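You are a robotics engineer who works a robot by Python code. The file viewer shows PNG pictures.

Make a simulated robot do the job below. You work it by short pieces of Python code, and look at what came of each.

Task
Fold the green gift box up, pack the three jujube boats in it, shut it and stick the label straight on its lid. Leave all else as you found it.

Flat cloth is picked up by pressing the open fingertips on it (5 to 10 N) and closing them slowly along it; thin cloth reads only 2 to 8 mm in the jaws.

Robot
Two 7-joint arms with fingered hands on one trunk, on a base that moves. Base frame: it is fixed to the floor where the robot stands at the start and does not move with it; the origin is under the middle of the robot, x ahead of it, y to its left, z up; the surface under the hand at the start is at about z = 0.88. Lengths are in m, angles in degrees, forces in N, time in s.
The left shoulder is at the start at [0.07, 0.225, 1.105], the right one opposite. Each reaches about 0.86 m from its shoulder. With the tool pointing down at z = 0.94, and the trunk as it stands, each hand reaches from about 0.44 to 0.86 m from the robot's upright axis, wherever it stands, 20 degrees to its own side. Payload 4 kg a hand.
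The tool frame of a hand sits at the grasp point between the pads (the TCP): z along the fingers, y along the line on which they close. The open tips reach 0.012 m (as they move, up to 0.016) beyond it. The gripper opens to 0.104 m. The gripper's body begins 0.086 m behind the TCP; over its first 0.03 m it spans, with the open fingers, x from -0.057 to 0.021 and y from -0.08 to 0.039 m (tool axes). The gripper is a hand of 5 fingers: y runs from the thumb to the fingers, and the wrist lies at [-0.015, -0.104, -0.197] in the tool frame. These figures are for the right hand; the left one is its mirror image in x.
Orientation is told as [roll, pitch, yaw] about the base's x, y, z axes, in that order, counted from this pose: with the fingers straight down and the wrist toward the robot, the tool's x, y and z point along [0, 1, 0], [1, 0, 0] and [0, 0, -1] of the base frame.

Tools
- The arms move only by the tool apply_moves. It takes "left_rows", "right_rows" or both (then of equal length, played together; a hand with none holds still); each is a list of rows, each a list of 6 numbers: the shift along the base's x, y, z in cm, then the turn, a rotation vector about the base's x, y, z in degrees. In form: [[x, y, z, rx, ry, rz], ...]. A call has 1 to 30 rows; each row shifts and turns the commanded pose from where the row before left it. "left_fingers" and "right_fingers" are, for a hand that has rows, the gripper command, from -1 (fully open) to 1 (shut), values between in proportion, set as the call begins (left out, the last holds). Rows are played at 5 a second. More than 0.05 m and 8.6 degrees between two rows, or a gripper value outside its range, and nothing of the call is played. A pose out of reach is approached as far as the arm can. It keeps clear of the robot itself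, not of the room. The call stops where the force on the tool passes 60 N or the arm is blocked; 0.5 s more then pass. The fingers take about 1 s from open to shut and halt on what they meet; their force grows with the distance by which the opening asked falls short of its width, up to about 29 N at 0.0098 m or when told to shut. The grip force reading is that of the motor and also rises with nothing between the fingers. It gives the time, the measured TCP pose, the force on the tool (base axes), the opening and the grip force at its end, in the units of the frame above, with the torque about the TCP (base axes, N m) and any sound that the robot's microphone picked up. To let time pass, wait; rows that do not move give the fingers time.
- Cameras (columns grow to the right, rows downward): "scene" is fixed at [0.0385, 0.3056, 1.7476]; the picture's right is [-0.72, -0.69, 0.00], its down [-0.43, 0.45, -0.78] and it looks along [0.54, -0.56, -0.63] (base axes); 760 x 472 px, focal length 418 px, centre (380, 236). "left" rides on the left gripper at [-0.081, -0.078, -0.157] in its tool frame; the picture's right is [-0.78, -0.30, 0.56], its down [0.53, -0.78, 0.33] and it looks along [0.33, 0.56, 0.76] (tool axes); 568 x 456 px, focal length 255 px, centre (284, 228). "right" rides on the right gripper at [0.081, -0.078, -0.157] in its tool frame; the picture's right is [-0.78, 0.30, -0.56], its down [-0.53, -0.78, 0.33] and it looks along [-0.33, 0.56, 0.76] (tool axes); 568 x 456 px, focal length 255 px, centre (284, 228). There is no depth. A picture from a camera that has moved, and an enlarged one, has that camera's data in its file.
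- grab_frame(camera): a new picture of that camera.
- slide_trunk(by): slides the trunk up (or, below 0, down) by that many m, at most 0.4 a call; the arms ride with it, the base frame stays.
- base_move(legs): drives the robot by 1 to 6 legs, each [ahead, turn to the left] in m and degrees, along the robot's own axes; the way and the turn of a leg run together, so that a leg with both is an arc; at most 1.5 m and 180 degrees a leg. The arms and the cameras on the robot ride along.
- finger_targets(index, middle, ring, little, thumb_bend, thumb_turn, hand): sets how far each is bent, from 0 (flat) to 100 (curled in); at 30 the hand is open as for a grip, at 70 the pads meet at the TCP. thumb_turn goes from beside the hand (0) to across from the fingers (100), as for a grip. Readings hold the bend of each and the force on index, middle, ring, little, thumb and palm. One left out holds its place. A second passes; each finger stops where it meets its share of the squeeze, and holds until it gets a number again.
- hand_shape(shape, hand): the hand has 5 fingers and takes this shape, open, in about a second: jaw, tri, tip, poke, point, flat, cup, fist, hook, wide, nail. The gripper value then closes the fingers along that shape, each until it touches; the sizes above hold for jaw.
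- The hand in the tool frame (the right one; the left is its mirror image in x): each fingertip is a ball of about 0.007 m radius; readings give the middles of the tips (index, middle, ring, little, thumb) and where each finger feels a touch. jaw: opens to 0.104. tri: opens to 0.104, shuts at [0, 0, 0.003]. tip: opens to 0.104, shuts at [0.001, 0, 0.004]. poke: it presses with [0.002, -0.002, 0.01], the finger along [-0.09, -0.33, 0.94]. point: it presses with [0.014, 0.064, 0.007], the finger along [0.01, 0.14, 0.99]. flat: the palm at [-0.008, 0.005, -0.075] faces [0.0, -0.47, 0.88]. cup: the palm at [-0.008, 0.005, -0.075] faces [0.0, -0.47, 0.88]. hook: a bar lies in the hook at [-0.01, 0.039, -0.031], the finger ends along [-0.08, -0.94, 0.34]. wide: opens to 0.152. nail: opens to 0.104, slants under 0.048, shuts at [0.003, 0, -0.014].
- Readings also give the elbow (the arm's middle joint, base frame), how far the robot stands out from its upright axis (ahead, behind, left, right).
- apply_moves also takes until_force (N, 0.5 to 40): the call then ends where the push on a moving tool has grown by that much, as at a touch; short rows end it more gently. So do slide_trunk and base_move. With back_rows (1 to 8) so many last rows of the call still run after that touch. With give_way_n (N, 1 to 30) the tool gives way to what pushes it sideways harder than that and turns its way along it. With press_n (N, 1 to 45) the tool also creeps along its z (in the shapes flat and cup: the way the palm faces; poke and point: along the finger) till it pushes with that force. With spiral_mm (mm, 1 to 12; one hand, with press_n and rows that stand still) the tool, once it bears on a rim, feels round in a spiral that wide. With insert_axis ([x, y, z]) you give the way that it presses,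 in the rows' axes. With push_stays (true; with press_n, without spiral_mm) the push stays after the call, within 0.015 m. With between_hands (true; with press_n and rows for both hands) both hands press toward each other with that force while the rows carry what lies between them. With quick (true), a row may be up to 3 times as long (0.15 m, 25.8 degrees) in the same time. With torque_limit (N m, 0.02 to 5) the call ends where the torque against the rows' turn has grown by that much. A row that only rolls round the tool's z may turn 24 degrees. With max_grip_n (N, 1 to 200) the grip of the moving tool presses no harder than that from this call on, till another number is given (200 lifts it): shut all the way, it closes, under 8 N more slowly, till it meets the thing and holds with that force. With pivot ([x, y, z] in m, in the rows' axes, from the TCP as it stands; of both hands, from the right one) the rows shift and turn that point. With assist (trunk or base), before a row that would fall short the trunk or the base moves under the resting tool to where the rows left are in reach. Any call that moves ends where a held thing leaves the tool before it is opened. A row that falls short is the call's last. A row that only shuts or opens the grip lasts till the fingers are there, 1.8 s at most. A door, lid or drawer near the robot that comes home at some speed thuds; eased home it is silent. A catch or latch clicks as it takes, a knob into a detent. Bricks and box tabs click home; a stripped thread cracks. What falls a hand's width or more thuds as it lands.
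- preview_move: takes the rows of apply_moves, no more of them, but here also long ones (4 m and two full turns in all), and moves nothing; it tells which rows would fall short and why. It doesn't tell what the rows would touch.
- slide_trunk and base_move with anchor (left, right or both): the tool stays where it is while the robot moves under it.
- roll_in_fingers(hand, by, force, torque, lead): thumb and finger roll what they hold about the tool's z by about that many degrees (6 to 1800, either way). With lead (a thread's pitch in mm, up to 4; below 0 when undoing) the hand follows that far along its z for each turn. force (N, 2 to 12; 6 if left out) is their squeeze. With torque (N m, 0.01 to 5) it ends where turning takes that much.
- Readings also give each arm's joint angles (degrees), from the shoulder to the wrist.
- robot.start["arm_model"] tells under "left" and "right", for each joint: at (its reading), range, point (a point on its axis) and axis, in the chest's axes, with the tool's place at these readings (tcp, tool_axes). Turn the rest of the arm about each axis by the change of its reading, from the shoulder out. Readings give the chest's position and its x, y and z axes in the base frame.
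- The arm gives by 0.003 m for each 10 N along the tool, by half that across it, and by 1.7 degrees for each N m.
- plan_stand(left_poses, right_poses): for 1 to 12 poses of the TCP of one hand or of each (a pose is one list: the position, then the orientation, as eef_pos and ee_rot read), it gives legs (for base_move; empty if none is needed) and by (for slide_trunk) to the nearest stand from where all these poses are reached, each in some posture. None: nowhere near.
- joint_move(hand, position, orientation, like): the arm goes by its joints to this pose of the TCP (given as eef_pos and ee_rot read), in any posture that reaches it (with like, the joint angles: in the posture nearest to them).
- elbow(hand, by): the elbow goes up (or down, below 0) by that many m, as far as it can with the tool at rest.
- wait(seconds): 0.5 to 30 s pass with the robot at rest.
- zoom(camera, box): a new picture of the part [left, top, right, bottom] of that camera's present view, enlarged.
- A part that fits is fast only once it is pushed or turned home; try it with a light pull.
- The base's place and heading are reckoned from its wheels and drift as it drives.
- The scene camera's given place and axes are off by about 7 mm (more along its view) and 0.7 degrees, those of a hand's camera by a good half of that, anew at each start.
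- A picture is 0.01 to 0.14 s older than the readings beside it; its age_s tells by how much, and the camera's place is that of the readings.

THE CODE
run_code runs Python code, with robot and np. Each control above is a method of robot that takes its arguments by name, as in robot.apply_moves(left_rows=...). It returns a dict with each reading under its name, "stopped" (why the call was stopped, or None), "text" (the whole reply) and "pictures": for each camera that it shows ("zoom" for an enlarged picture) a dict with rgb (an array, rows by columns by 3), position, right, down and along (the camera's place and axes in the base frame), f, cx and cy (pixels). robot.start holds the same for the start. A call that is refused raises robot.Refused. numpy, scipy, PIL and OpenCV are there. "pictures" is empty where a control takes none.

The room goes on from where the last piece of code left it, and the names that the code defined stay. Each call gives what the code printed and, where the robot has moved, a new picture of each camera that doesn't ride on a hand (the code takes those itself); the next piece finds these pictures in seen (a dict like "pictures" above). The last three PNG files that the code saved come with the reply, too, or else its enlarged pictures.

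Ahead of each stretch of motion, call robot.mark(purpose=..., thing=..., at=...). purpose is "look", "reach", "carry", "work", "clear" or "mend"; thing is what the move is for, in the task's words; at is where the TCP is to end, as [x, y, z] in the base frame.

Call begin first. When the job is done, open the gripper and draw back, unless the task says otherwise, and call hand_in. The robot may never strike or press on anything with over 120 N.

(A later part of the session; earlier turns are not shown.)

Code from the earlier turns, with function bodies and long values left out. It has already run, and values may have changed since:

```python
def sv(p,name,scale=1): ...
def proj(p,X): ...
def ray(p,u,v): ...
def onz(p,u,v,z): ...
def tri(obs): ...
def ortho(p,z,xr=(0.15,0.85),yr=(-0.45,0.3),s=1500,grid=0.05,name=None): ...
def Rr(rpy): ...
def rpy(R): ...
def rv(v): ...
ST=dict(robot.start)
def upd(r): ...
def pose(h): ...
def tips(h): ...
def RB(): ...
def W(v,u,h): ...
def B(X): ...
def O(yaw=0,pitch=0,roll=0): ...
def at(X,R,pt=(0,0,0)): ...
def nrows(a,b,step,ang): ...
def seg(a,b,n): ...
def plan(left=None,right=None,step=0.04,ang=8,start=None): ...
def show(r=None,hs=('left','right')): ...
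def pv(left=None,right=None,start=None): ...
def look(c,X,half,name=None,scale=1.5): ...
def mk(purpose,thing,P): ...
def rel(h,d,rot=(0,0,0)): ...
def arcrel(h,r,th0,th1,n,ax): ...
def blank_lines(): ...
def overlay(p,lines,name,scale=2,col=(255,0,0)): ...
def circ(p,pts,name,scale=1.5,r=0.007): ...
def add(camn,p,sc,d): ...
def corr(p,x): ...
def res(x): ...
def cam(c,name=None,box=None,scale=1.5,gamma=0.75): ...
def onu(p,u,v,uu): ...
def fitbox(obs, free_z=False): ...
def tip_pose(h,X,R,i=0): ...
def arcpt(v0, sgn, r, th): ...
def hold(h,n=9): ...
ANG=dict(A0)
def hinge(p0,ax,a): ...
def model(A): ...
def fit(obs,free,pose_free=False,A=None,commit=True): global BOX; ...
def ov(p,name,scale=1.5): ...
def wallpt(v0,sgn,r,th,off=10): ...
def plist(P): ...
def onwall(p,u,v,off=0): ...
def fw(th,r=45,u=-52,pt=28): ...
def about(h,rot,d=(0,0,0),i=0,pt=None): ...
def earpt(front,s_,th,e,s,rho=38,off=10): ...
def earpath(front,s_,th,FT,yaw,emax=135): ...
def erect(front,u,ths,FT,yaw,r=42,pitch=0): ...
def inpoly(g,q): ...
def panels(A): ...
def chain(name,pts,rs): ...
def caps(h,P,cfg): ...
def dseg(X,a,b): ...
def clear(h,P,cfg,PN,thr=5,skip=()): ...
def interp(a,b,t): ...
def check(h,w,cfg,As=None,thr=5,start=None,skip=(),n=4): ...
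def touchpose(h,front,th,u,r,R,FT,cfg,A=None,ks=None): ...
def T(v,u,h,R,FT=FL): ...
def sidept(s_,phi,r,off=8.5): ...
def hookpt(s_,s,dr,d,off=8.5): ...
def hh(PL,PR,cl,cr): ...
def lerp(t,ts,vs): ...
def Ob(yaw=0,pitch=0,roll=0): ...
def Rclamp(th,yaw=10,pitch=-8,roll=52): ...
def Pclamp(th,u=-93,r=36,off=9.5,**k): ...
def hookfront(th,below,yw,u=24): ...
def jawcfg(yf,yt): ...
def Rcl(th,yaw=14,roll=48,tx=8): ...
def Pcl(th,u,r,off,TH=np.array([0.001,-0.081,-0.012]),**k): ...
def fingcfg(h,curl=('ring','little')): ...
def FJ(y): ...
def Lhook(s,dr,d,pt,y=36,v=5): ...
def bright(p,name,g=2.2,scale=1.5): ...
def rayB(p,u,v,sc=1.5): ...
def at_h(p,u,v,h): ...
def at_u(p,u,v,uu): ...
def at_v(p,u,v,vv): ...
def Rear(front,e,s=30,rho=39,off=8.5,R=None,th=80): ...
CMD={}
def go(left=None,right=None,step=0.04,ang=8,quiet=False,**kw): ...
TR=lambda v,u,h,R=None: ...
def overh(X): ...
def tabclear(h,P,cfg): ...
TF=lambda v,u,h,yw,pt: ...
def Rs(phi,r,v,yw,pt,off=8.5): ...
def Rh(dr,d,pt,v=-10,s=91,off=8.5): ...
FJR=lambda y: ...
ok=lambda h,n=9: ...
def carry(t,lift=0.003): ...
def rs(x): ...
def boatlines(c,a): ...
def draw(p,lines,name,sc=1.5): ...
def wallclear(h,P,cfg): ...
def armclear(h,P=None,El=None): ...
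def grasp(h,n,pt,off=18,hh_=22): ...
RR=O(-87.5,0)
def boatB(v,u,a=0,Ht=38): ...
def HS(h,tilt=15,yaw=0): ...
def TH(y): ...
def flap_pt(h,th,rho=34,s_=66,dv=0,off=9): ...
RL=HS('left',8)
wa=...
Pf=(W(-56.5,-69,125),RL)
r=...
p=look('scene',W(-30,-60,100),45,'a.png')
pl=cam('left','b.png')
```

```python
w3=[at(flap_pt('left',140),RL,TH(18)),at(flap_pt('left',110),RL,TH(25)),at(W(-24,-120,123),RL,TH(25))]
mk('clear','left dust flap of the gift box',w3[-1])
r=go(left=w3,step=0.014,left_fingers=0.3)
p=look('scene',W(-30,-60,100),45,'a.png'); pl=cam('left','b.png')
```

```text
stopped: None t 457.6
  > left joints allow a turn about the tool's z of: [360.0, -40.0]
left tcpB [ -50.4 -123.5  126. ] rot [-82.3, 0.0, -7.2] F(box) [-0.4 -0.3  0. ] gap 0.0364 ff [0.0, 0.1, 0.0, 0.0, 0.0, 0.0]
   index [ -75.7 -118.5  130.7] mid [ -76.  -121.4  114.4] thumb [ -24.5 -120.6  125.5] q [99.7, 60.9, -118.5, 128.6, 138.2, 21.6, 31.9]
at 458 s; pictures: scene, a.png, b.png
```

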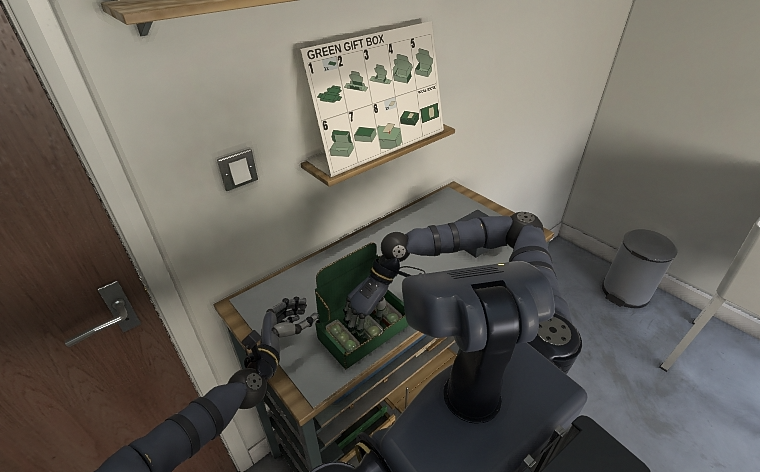

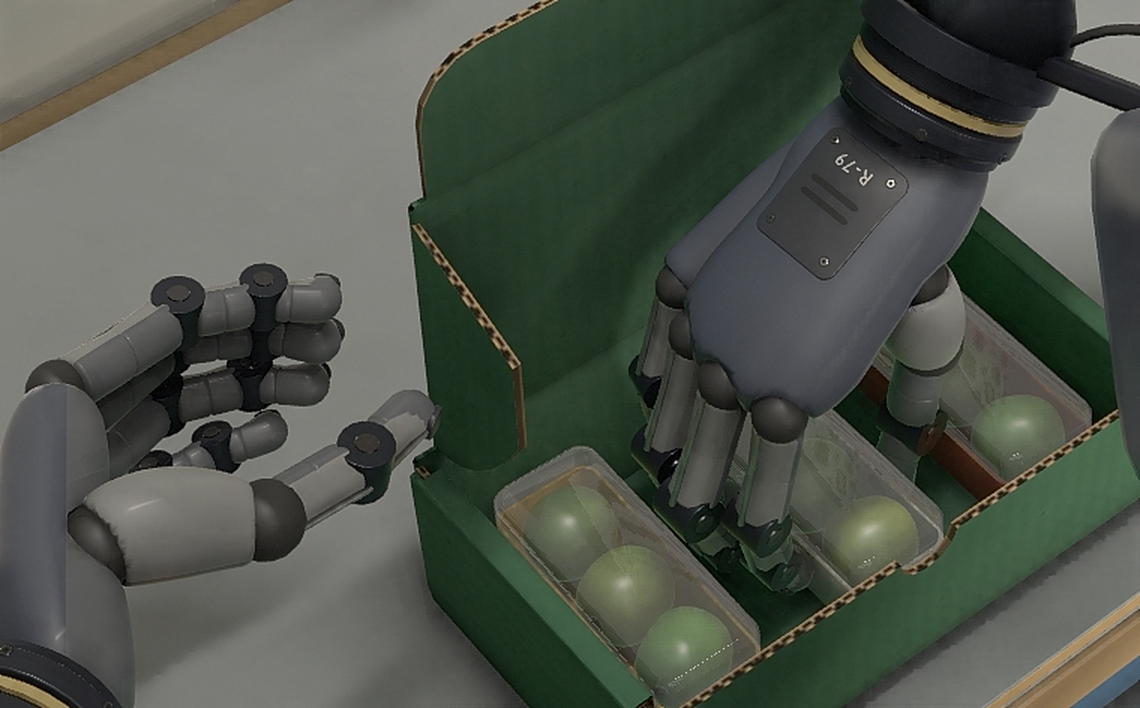

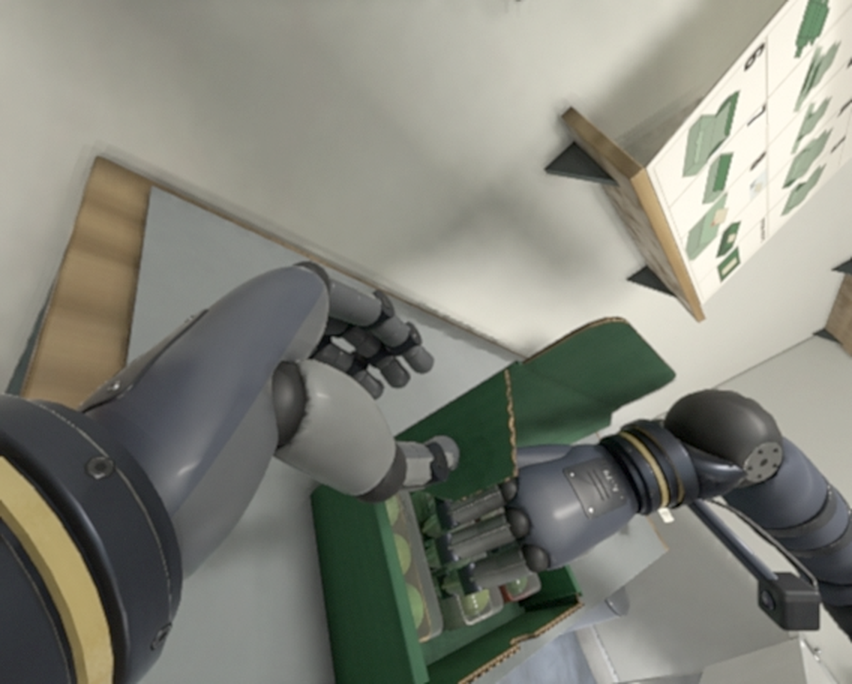

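```python
a=fit([(p,1.5,{'lidtipR':(411,206),'dR1':(517,367),'dR2':(523,445),'dR0':(417,225)}),(pl,1.5,{'dR0':(507,371),'dR1':(516,476)})],['l','dR'])
for a_,b_ in (((517,367),(516,476)),((417,225),(507,371))):
    X,e=tri([(p,a_[0]/1.5,a_[1]/1.5),(pl,b_[0]/1.5,b_[1]/1.5)]); print(B(X),e)
```

```text
{'l': 5.7, 'dR': 92.8} c [ 0.5413 -0.1635  0.8905] yaw 172.8 res [ 0.3  0.6 -0.1 -1.7 -0.7 -6.4  0.2  0.6 -1.4  2.9 -2.   0.1]
[ -6.2 -92.2 143. ] [array([-0.9, -2.7]), array([-0.5,  1.7])]
[-53.8 -93.4 163.4] [array([-1.7, -2.3]), array([-0.1,  1.6])]
at 458 s; pictures: none, as the robot has not moved
```

```python
ANG['dR']=92
RH=lambda t,y=0:HS('right',t,y)
OL=O(90,0)
mid=lambda R1,R2,t:interp((np.zeros(3),R1),(np.zeros(3),R2),t)[1]
wr=[(W(20,4,92),RR),(W(38,95,122),RR),(W(25,185,130),mid(RR,RH(25),0.45)),at(W(-45,190,125),mid(RR,RH(25),0.85),TH(26)),at(W(-80,160,123),RH(25),TH(26)),at(flap_pt('right',-10,off=11),RH(22),TH(26))]
wl=[(W(-45,-140,126),RL),(W(-5,-165,135),mid(RL,OL,0.25)),(W(35,-150,145),mid(RL,OL,0.6)),(W(40,-70,140),mid(RL,OL,0.9)),(W(25,-5,100),OL),(W(13,0,52),OL)]
print('R');check('right',wr,jawcfg(27,28),thr=10)
print('L');check('left',wl+[(W(13,0,44),OL)],jawcfg(12,13),thr=10)
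print([hh(a,b,jawcfg(12,13),jawcfg(27,28)) for a,b in zip(wl,wr)])
print([np.round(P[0]+P[1]@np.array([-0.015,-0.104,-0.197]),3) for P in wr])
rows=plan(wl,wr,step=10,ang=170); r=robot.preview_move(**rows); print(r['text'])
```

```text
R
0 {'wrist-lid': 5.2, 'wrist-tuck': -3.0}
1 {}
2 {}
3 {}
4 {}
5 {'thumb-dL': -3.0}
L
0 {}
1 {}
2 {}
3 {'ring-dR': 6.2, 'little-dR': -1.1}
4 {}
5 {'wrist-tuck': -0.4, 'palm-lid': 9.8}
6 {'palm-lid': 9.9, 'wrist-tuck': -0.3, 'wrist-dR': 6.3, 'wrist-lid': 9.6}
[(np.float64(83.5), 'thumb', 'ring'), (99,), (99,), (99,), (99,), (np.float64(81.6), 'little', 'thumb')]
[array([ 0.528, -0.27 ,  1.179]), array([ 0.499, -0.358,  1.209]), array([ 0.468, -0.52 ,  1.156]), array([ 0.492, -0.541,  1.103]), array([ 0.501, -0.509,  1.084]), array([ 0.499, -0.476,  1.074])]
every row is in reach
left fingertips at the last pose, as now bent (base frame): [[0.519, -0.188, 0.936], [0.536, -0.19, 0.936], [0.552, -0.193, 0.94], [0.567, -0.197, 0.952], [0.532, -0.138, 0.937]]
right fingertips at the last pose, as now bent (base frame): [[0.649, -0.301, 1.015], [0.648, -0.308, 0.999], [0.646, -0.315, 0.985], [0.644, -0.333, 0.975], [0.601, -0.298, 1.01]]
at 458 s; pictures: scene
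```

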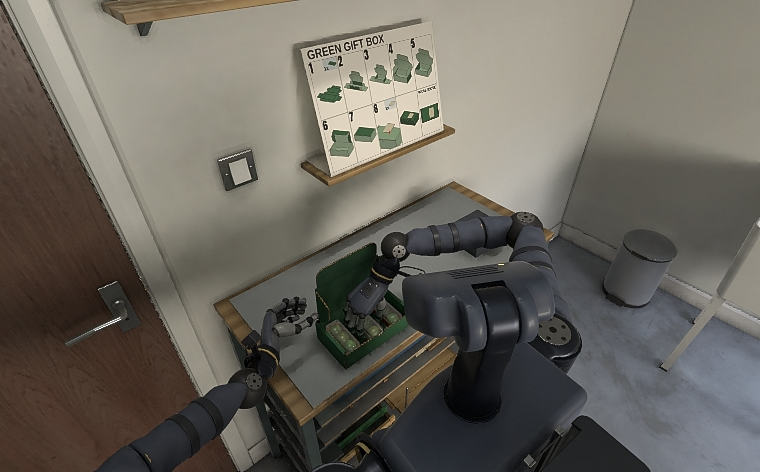

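```python
wr[0]=(W(23,4,92),RR)
wl=[(W(-45,-140,126),RL),(W(0,-168,135),mid(RL,OL,0.25)),(W(45,-150,145),mid(RL,OL,0.6)),(W(55,-70,140),mid(RL,OL,0.9)),(W(32,-5,100),OL),(W(21,1,54),OL)]
check('left',wl+[(W(21,1,44),OL)],jawcfg(12,13),thr=8)
mk('clear','white jujube boat',wr[0])
r=upd(robot.apply_moves(right_rows=[[0]*6]*2,right_fingers=0.25)); show(r,['right']); CMD['right']=None
if not r['stopped']:
    r=go(right=[(W(12,3.5,45),RR),wr[0]],left=[wl[0]],step=0.03,quiet=True)
if not r['stopped']:
    mk('reach','right dust flap (right hand) and box to hold (left hand)',wr[-1])
    r=go(right=wr[1:],left=wl[1:],left_fingers=0.85,right_fingers=0.33)
p=look('scene',W(-20,0,90),75,'a.png'); pl=cam('left','b.png'); pr=cam('right','c.png')
```

```text
0 {}
1 {}
2 {}
3 {'little-dR': 7.3}
4 {}
5 {'wrist-tuck': 7.3}
6 {'wrist-tuck': 7.5}
stopped: None t 458.5
  > right joints allow a turn about the tool's z of: [170.0, -160.0]
right tcpB [11.3  4.2 15.3] rot [0.0, 0.2, 85.9] F(box) [-0.1  0.4 -0.3] gap 0.0382 ff [0.0, 0.3, 0.1, 0.1, 0.2, 0.0]
   index [ 18.  -19.4  11.1] mid [  1.5 -21.9  12. ] thumb [ 9.3 33.1 12. ] q [93.5, 47.6, -95.1, 112.5, 113.2, -56.1, -38.6]
stopped: None t 464.8
  > left joints allow a turn about the tool's z of: [160.0, -170.0]
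  > right joints allow a turn about the tool's z of: [160.0, -130.0]
left tcpB [19.7 -0.1 52.5] rot [-0.3, 0.0, -97.2] F(box) [-1.   0.1  0.2] gap 0.0088 ff [0.0, 0.0, 0.0, 0.0, 0.0, 0.1]
   index [25.6 10.9 47.3] mid [ 9.2 11.1 48.8] thumb [ 19.8 -11.2  49.8] q [89.1, 22.3, -83.0, 106.7, 93.3, -59.6, -3.2]
right tcpB [-101.7  128.4  124.4] rot [67.7, 0.2, -7.2] F(box) [-1.  -0.3  0.9] gap 0.0349 ff [0.0, 0.0, 0.1, 0.1, 0.6, 0.0]
   index [-127.   122.1  128.2] mid [-126.1  129.1  112.2] thumb [-76.8 126.1 122.4] q [92.8, 73.6, -98.6, 104.9, 149.0, -24.9, 11.8]
at 465 s; pictures: scene, a.png, b.png, c.png
```

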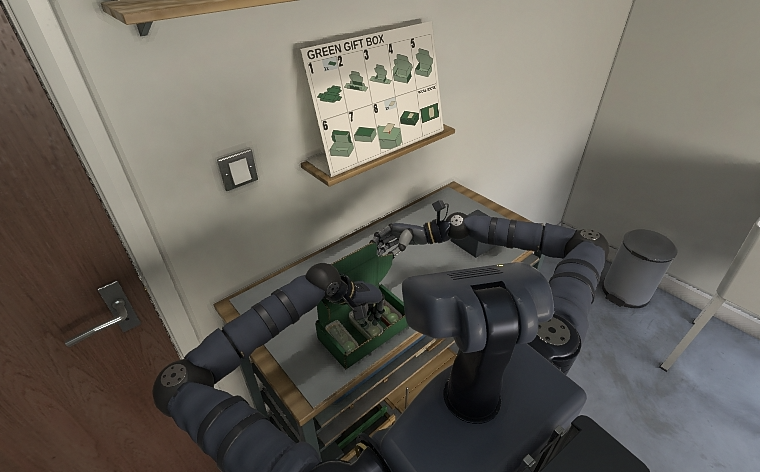

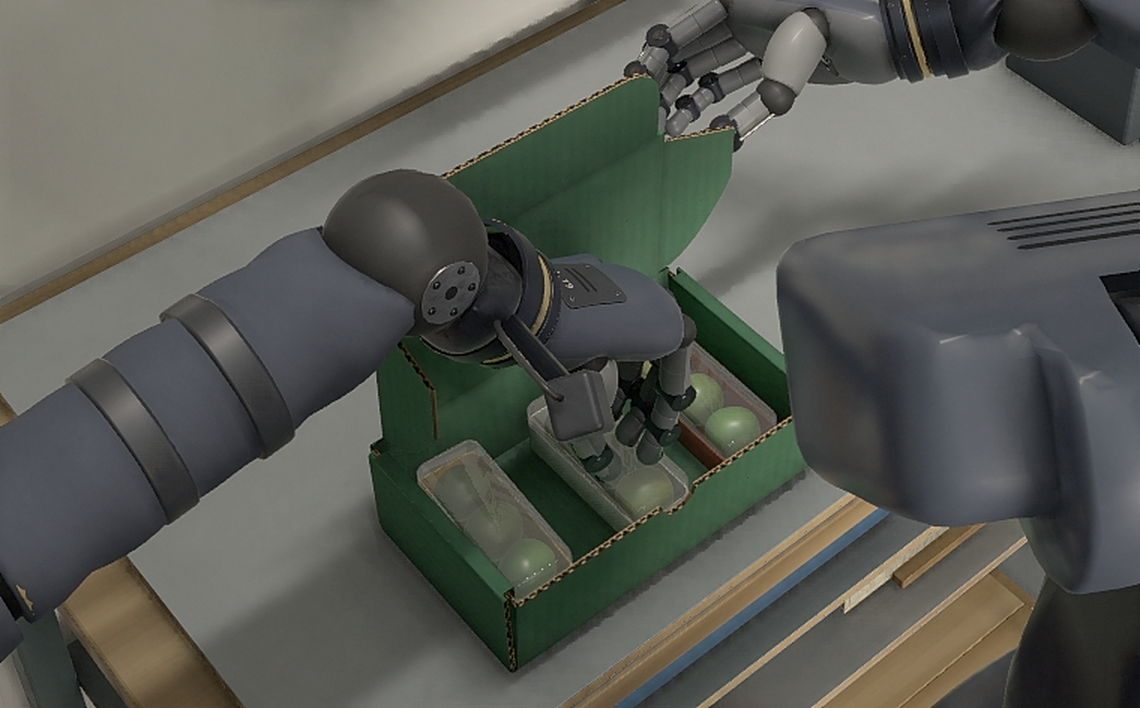

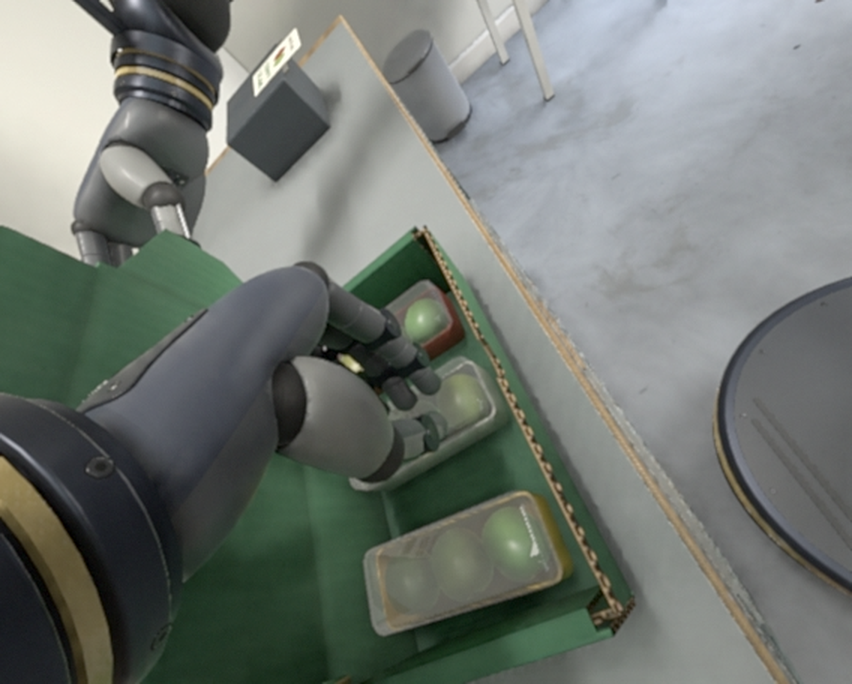

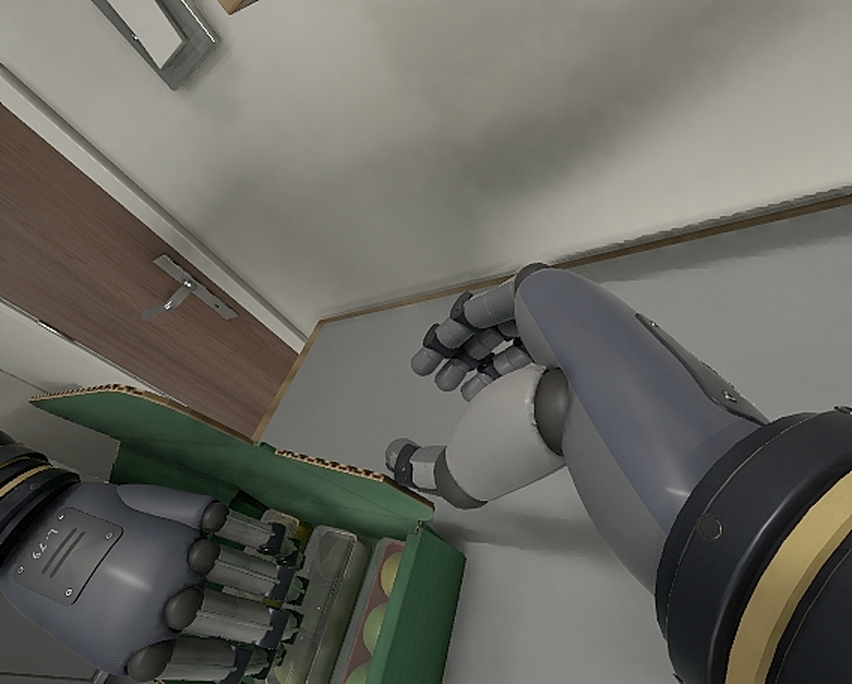

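```python
mk('work','green gift box (hold it down by the white boat)',W(20,1,44))
r=go(left=[(W(20,1,36),OL)],step=0.006,until_force=3)
print(r['stopped'])
r=upd(robot.apply_moves(left_rows=[[0]*6]*3,press_n=7,insert_axis=[0,0,-1],push_stays=True)); show(r,['left']); CMD['left']=None
p=look('scene',W(-20,0,90),75,'a.png')
```

```text
stopped: stopped in row 3 (left hand): the force on the tool changed by as much as was asked; the commanded pose now lies on the row's line, as far along as the tool got t 465.9
  > left joints allow a turn about the tool's z of: [160.0, -170.0]
  > stopped in row 3 (left hand): the force on the tool changed by as much as was asked; the commanded pose now lies on the row's line, as far along as the tool got
left tcpB [19.5  1.1 47.5] rot [-0.3, 0.0, -97.2] F(box) [ 0.   0.6 -0.3] gap 0.0102 ff [0.0, 0.0, 0.0, 0.0, 0.0, 0.1]
   index [25.1 10.7 45. ] mid [ 9.  12.3 43.8] thumb [ 19.6 -10.   44.8] q [88.6, 22.3, -83.2, 106.6, 92.8, -59.3, -3.3]
stopped in row 3 (left hand): the force on the tool changed by as much as was asked; the commanded pose now lies on the row's line, as far along as the tool got
stopped: None t 466.8
  > left joints allow a turn about the tool's z of: [160.0, -170.0]
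left tcpB [18.9  1.3 46.9] rot [0.0, -0.3, -97.2] F(box) [-1.  -2.1  7.3] gap 0.0092 ff [3.2, 0.1, 0.2, 0.0, 5.8, 0.1]
   index [24.5 10.9 44.4] mid [ 7.6 10.9 44.2] thumb [19.  -9.8 44.2] q [88.4, 22.3, -83.3, 106.8, 92.3, -59.0, -3.0]
at 467 s; pictures: scene, a.png
```

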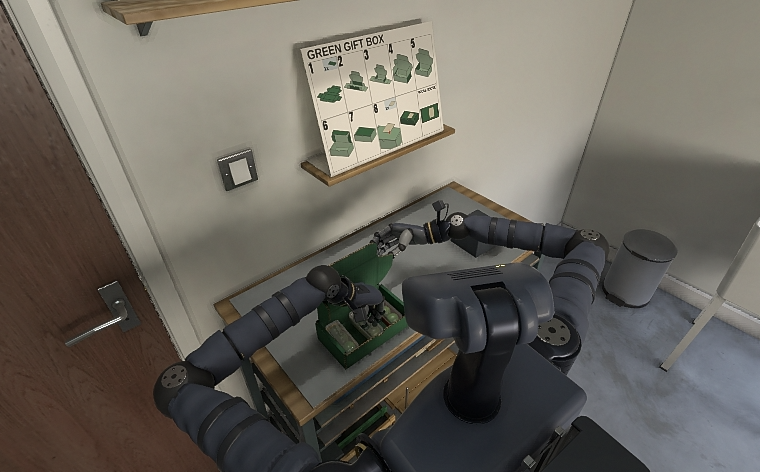

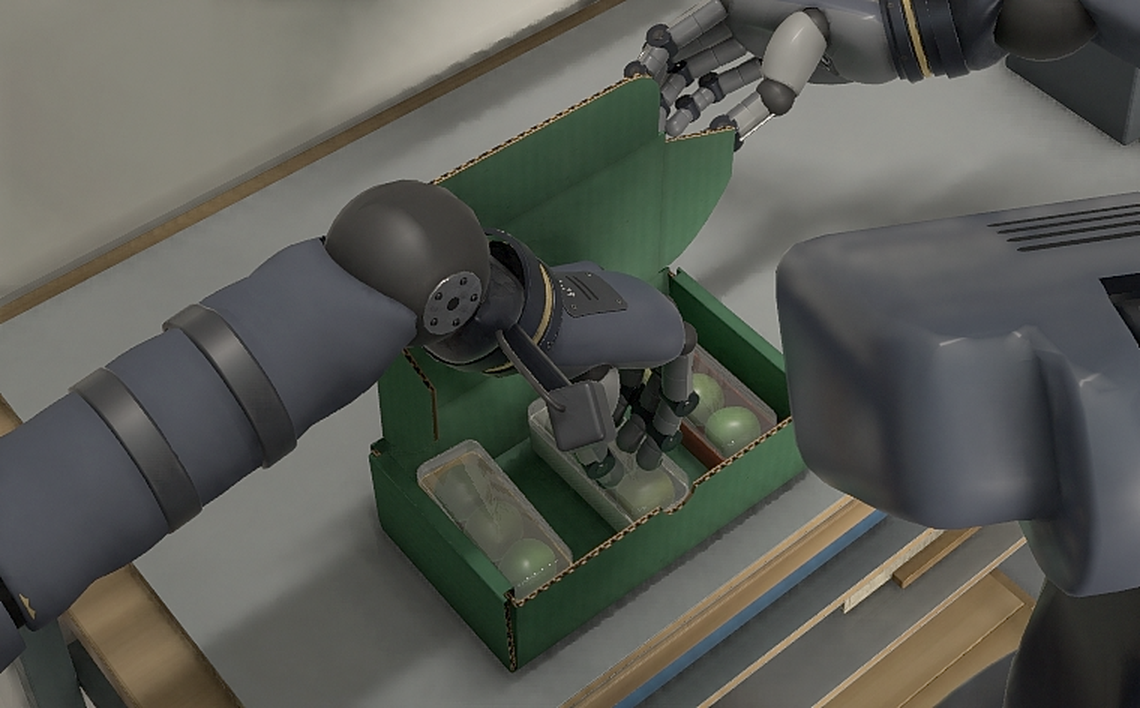

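```python
print(at_h(p,432,388,143))
ths=[10,30,50,70,90,105,118]
w1=[at(flap_pt('right',t,dv=dv),RH(tl),TH(25)) for t,dv,tl in zip(ths,[2,5,7,5,1,0,0],[20,18,16,13,10,8,8])]
wf=[at(flap_pt('right',140,rho=33),RH(8),TH(24)),(W(-56.5,69,125),RH(8))]
print([hh(pose('left'),P,jawcfg(12,13),jawcfg(20,21)) for P in w1[-2:]+wf])
print(B(wf[0][0]))
mk('work','right dust flap of the gift box',w1[-1])
r=go(right=w1,step=0.012)
show(None,['left'])
p=look('scene',W(-30,50,100),50,'a.png'); pr=cam('right','c.png')
```

```text
[ -5.8 -92.1 143. ]
[(np.float64(39.6), 'palm', 'thumb'), (np.float64(31.8), 'little', 'thumb'), (np.float64(21.2), 'little', 'thumb'), (np.float64(14.6), 'little', 'thumb')]
[-54.6  76.5 123.4]
stopped: None t 469.2
  > right joints allow a turn about the tool's z of: [0.0, -190.0]
right tcpB [-49.9  89.4 123.4] rot [81.9, 0.3, -6.9] F(box) [-0.4  1.7  0.4] gap 0.0373 ff [0.1, 0.1, 0.1, 0.0, 1.9, 0.1]
   index [-75.2  84.1 128.5] mid [-74.3  87.  111.4] thumb [-20.6  86.6 124. ] q [53.5, 77.1, -63.3, 117.0, 160.8, -17.5, 1.8]
left tcpB [21.3  0.9 46.5] rot [-0.1, -0.2, -97.2] F(box) [ 0.6 -1.   5.8] gap 0.0091 ff [2.6, 0.8, 0.1, 0.1, 3.3, 0.0]
   index [27.1 10.3 43.7] mid [10.8  9.8 44.2] thumb [21.2 -9.8 43.8] q [88.6, 22.3, -83.1, 106.8, 92.6, -59.3, -3.0]
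at 469 s; pictures: scene, a.png, c.png
```

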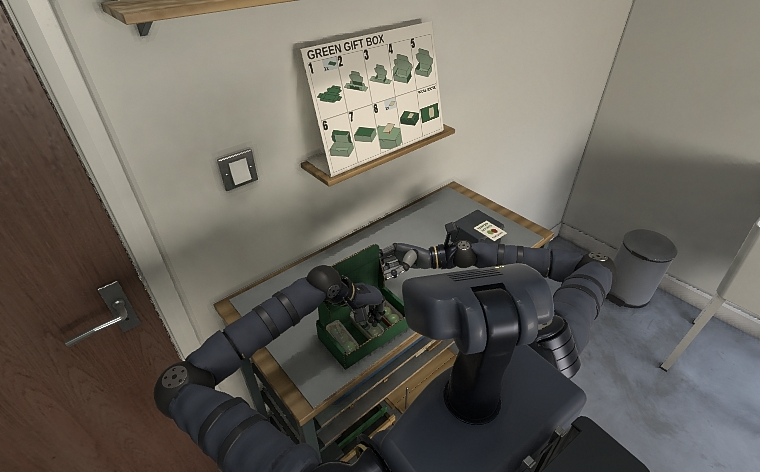

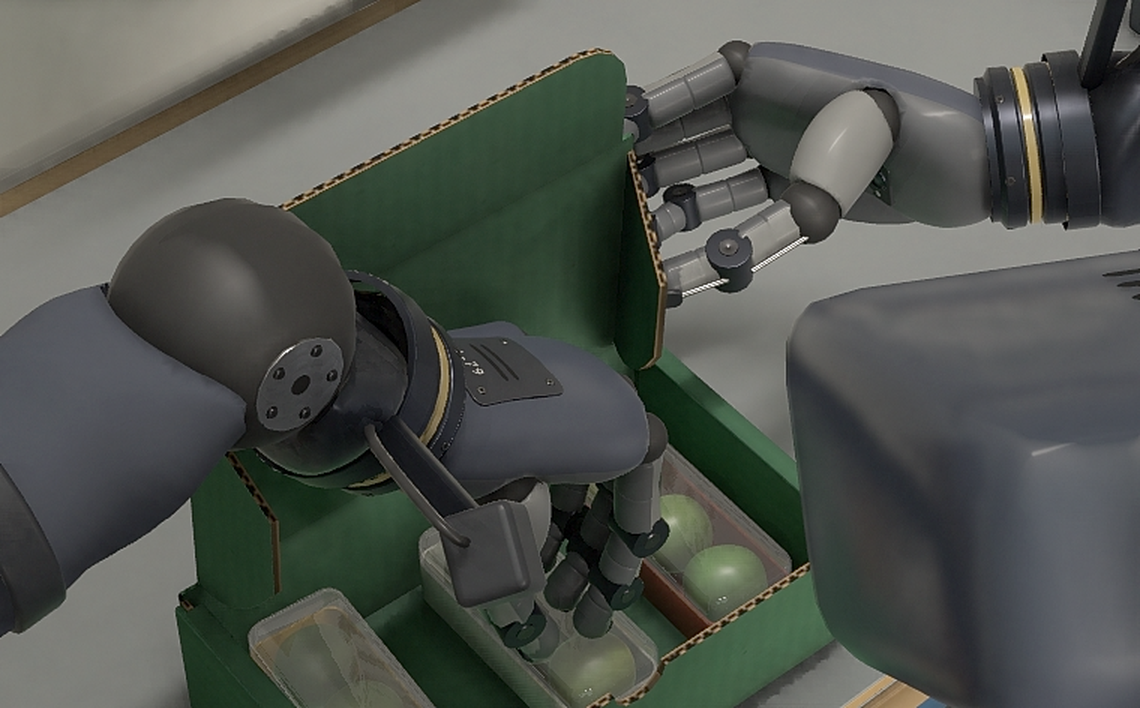

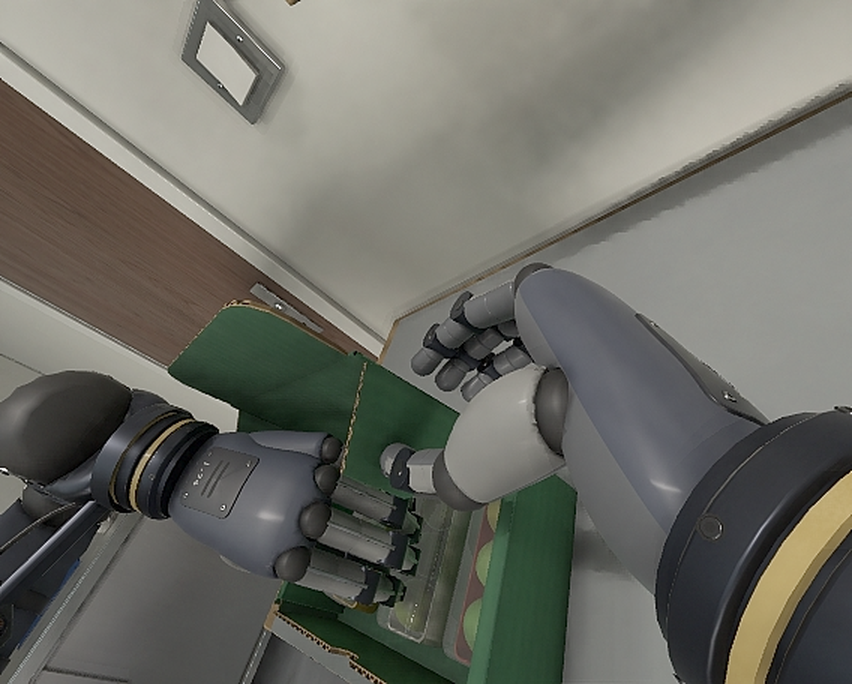

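```python
print(ST['right_elbow'])
fit([(p,1.5,{'lidtipL':(630,137),'dL1':(662,282),'dL2':(658,352),'dL0':(632,154)}),(pr,1.5,{'dL0':(366,364),'dL1':(342,471)})],['l','dL'],commit=False)
mk('work','right dust flap of the gift box',wf[-1])
r=go(right=wf[:1],step=0.008,quiet=True)
if not r['stopped']:
    r=go(right=wf[1:],step=0.004,right_fingers=0.88,max_grip_n=4.5)
    r=upd(robot.wait(seconds=3)); show(r)
p=look('scene',W(-30,50,100),50,'a.png'); pr=cam('right','c.png')
```

```text
[0.1719, -0.5697, 1.0596]
{'l': 8.6, 'dL': 114.5} c [ 0.5413 -0.1635  0.8905] yaw 172.8 res [ 0.5  0.1  0.1  0.8 -0.6 -5.1 -0.1  0.1  1.3 -0.   3.   0. ]
stopped: None t 471.8
  > right joints allow a turn about the tool's z of: [170.0, -190.0]
right tcpB [-56.9  70.2 125.4] rot [81.9, 0.3, -7.0] F(box) [0.1 0.3 1.3] gap 0.0197 ff [1.0, 0.0, 0.7, 0.1, 1.9, 0.0]
   index [-71.2  64.9 130.6] mid [-72.3  68.6 114. ] thumb [-39.4  67.8 125. ] q [55.1, 73.8, -64.2, 117.1, 152.1, -14.8, 10.2]
stopped: None t 475.2
left tcpB [18.9  3.  45.7] rot [-0.1, -0.5, -97.2] F(box) [-0.1 -0.3  7.8] gap 0.0087 ff [3.6, 3.5, 0.0, 0.1, 0.1, 0.0]
   index [25.2 12.9 41.3] mid [ 7.9 14.4 41.9] thumb [19.1 -9.3 42.8] q [88.5, 22.3, -83.0, 106.8, 92.6, -59.1, -3.1]
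right tcpB [-57.3  69.6 124.5] rot [81.8, 0.3, -7.0] F(box) [ 0.2 -1.6  0.7] gap 0.0088 ff [1.0, 0.6, 0.0, 0.6, 2.2, 0.0]
   index [-65.1  65.8 129.3] mid [-66.   68.3 114.1] thumb [-44.6  67.1 124. ] q [55.3, 73.7, -64.3, 117.0, 152.0, -14.9, 10.3]
at 475 s; pictures: scene, a.png, c.png
```

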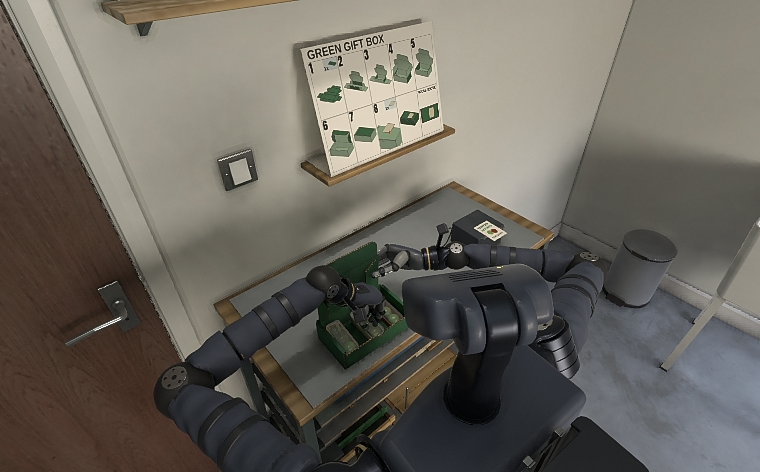

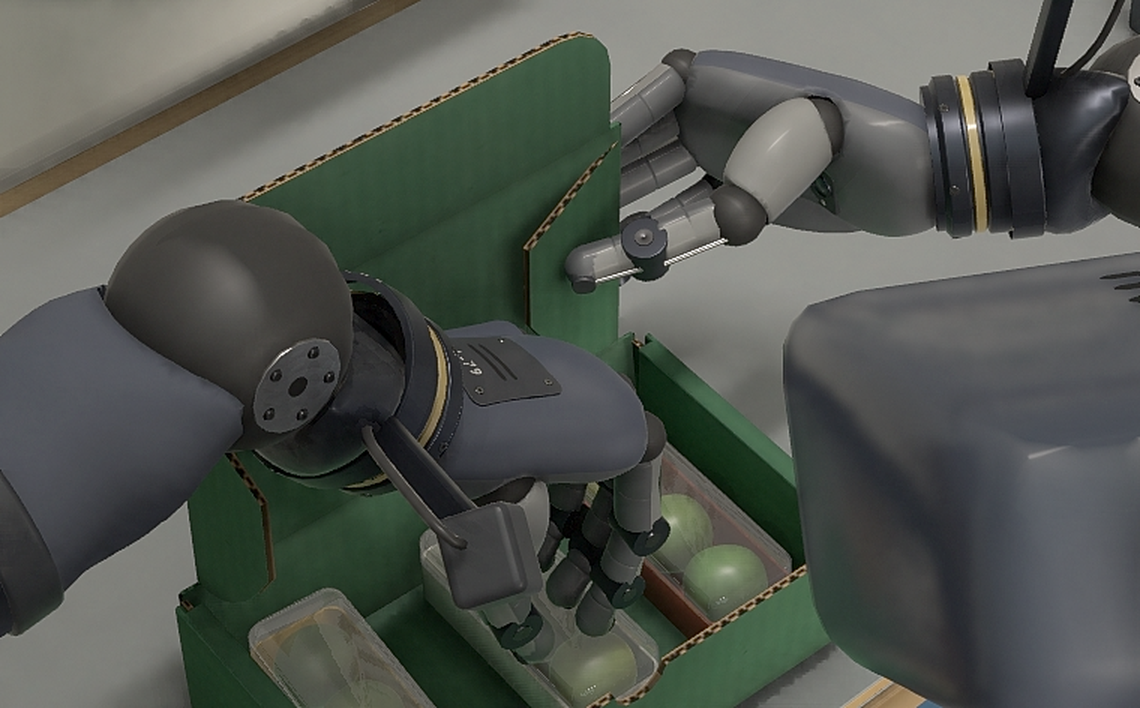

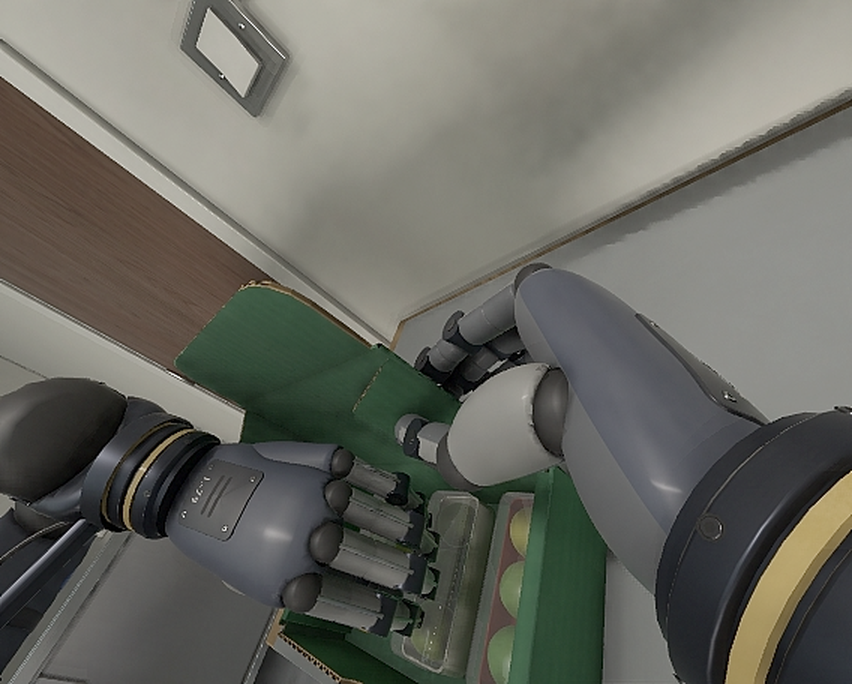

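```python
fit([(p,1.5,{'lidtipL':(617,124),'dL1':(526,249),'dL2':(527,322),'dL0':(615,143)}),(pr,1.5,{'dL0':(385,362),'dL1':(353,412)})],['l','dL'],commit=False)
w3=[at(flap_pt('right',140),RH(8),TH(18)),at(flap_pt('right',110),RH(9),TH(25)),at(W(-24,120,124),RH(10),TH(25))]
mk('clear','right dust flap of the gift box',w3[-1])
r=go(right=w3,step=0.014,right_fingers=0.3)
p=look('scene',W(-30,20,100),55,'a.png'); pr=cam('right','c.png')
```

```text
{'l': 5.3, 'dL': 168.6} c [ 0.5413 -0.1635  0.8905] yaw 172.8 res [ 1.1  1.2  1.4  0.1  1.1 -5.8  0.4  0.3  2.4 -1.4  2.2 -0.8]
stopped: stopped in row 1 (left hand): the held thing left the tool; the commanded pose is now the measured one t 476.1
  > right joints allow a turn about the tool's z of: [0.0, -190.0]
  > stopped in row 1 (left hand): the held thing left the tool; the commanded pose is now the measured one
right tcpB [-56.9  69.8 124.8] rot [81.8, 0.3, -7.0] F(box) [ 0.3  1.5 -0.3] gap 0.0139 ff [0.0, 0.0, 0.0, 0.0, 1.1, 0.1]
   index [-68.1  65.9 131.1] mid [-68.2  67.4 113. ] thumb [-40.2  66.5 124.4] q [55.2, 73.7, -64.2, 117.1, 151.9, -14.9, 10.4]
at 477 s; pictures: scene, a.png, c.png
```

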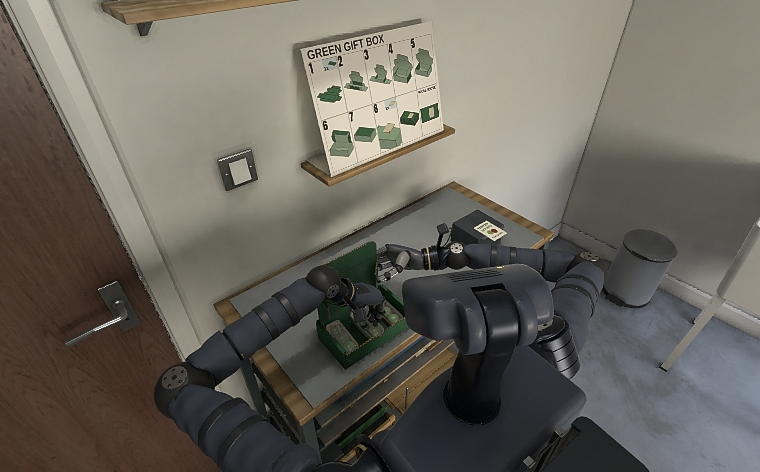

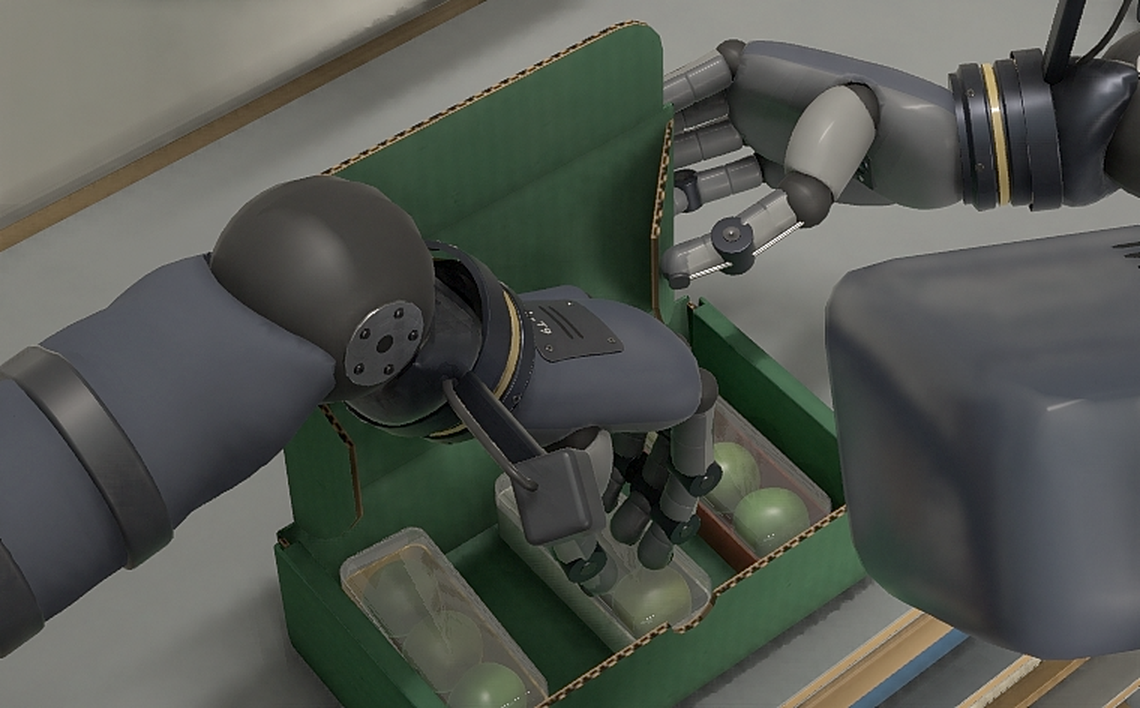

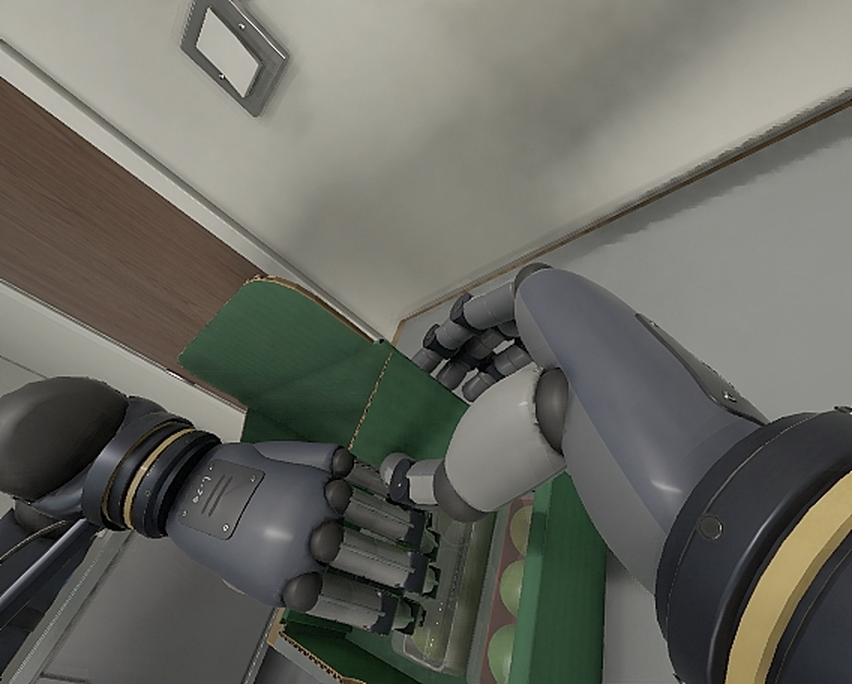

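```python
CMD['right']=None
r=go(right=w3[1:],step=0.014,right_fingers=0.3)
show(None,['left'])
p=look('scene',W(-30,20,100),55,'a.png'); pr=cam('right','c.png')
```

```text
stopped: None t 478.4
  > right joints allow a turn about the tool's z of: [170.0, -180.0]
right tcpB [-52.9 122.8 124.1] rot [80.0, -0.1, -7.0] F(box) [-0.5 -1.2  0.5] gap 0.036 ff [0.0, 0.1, 0.1, 0.0, 0.1, 0.0]
   index [-77.6 117.3 129.2] mid [-78.1 122.1 111.6] thumb [-27.  120.3 123.4] q [40.7, 78.3, -47.8, 113.3, 155.4, -24.4, 5.7]
left tcpB [18.9  3.2 46.2] rot [-0.3, -0.5, -97.1] F(box) [-0.5  0.1  7.6] gap 0.0084 ff [7.3, 0.1, 0.1, 0.0, 0.0, 0.0]
   index [24.6 14.3 42.5] mid [ 7.4 14.2 43. ] thumb [19.2 -9.1 43.3] q [88.4, 22.3, -83.0, 106.7, 92.6, -59.1, -3.2]
at 478 s; pictures: scene, a.png, c.png
```

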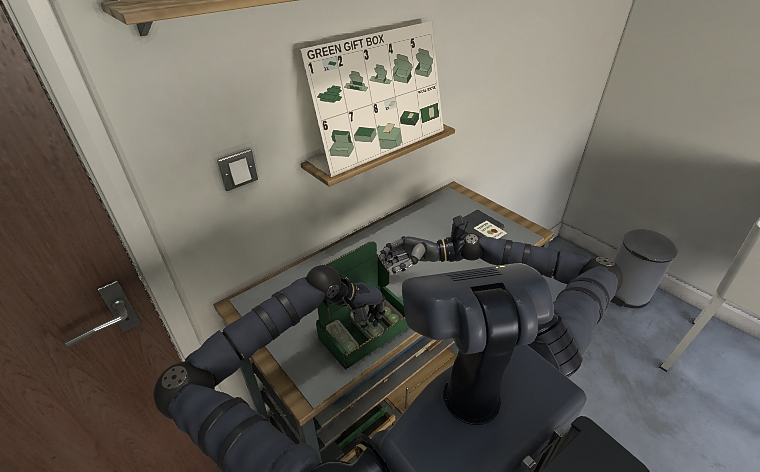

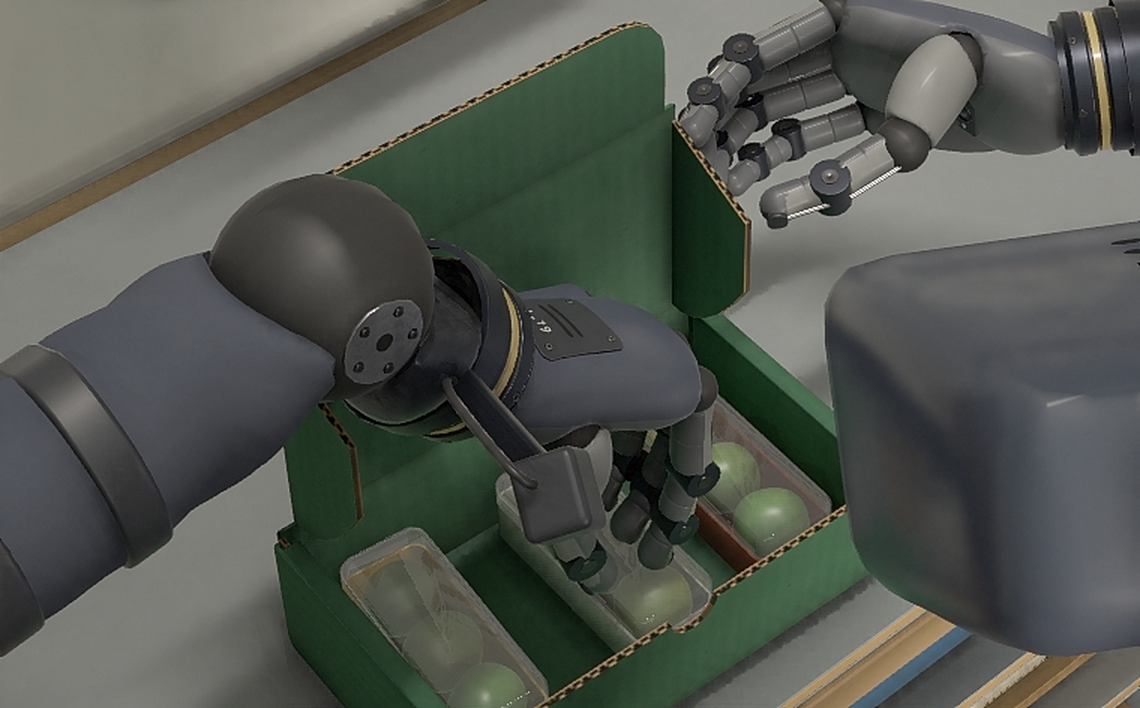

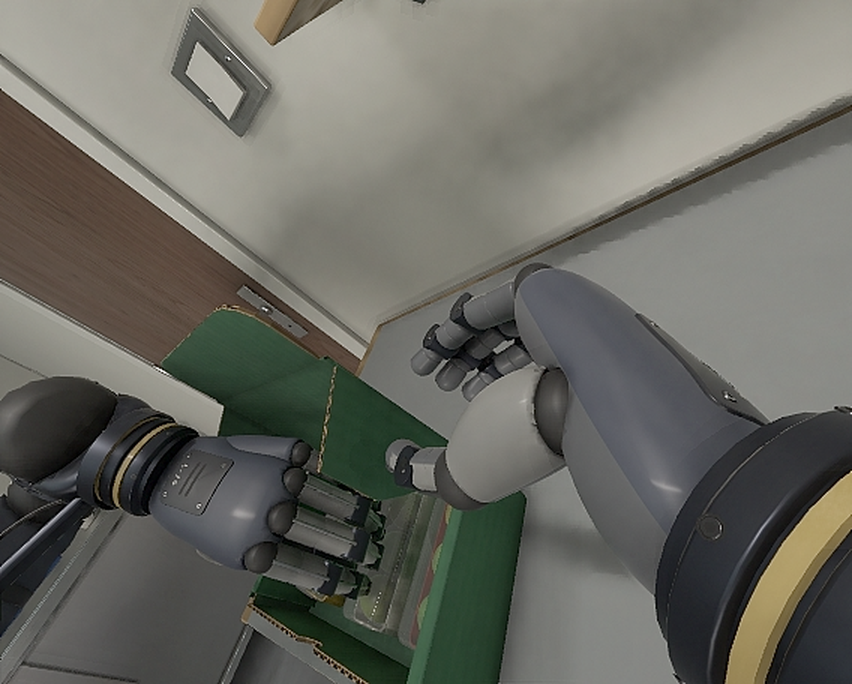

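```python
a=fit([(p,1.5,{'lidtipL':(673,105),'dL1':(748,222),'dL2':(747,290),'dL0':(676,122),'dR1':(353,446),'dR2':(358,516)}),(pr,1.5,{'dL0':(336,365),'dL1':(319,470)})],['l','dL','dR'])
for a_,b_ in (((748,222),(319,470)),((676,122),(336,365)),((673,105),(327,358))):
    X,e=tri([(p,a_[0]/1.5,a_[1]/1.5),(pr,b_[0]/1.5,b_[1]/1.5)]); print(B(X),e)
print(at_h(p,353,446,143.5),at_h(p,748,222,143.5), at_h(p,676,122,161))
print(ST['right_elbow'])
```

```text
{'l': 4.0, 'dL': 92.3, 'dR': 92.9} c [ 0.5413 -0.1635  0.8905] yaw 172.8 res [-0.4  0.7 -0.4 -0.4 -1.1 -6.7 -0.4  0.  -0.1  0.7 -0.2 -5.6 -0.9  2.8
  1.1  1. ]
[-10.5  90.8 143.5] [array([-0.8, -1.2]), array([0.1, 1.3])]
[-58.1  94.  161.4] [array([-0.8, -2.1]), array([0.3, 1.7])]
[-59.1  94.  168.2] [array([-0.1, -0.4]), array([0. , 0.3])]
[-10.9 -90.3 143.5] [ -9.4  90.5 143.5] [-56.7  93.5 161. ]
[0.1539, -0.5726, 1.0533]
at 478 s; pictures: none, as the robot has not moved
```

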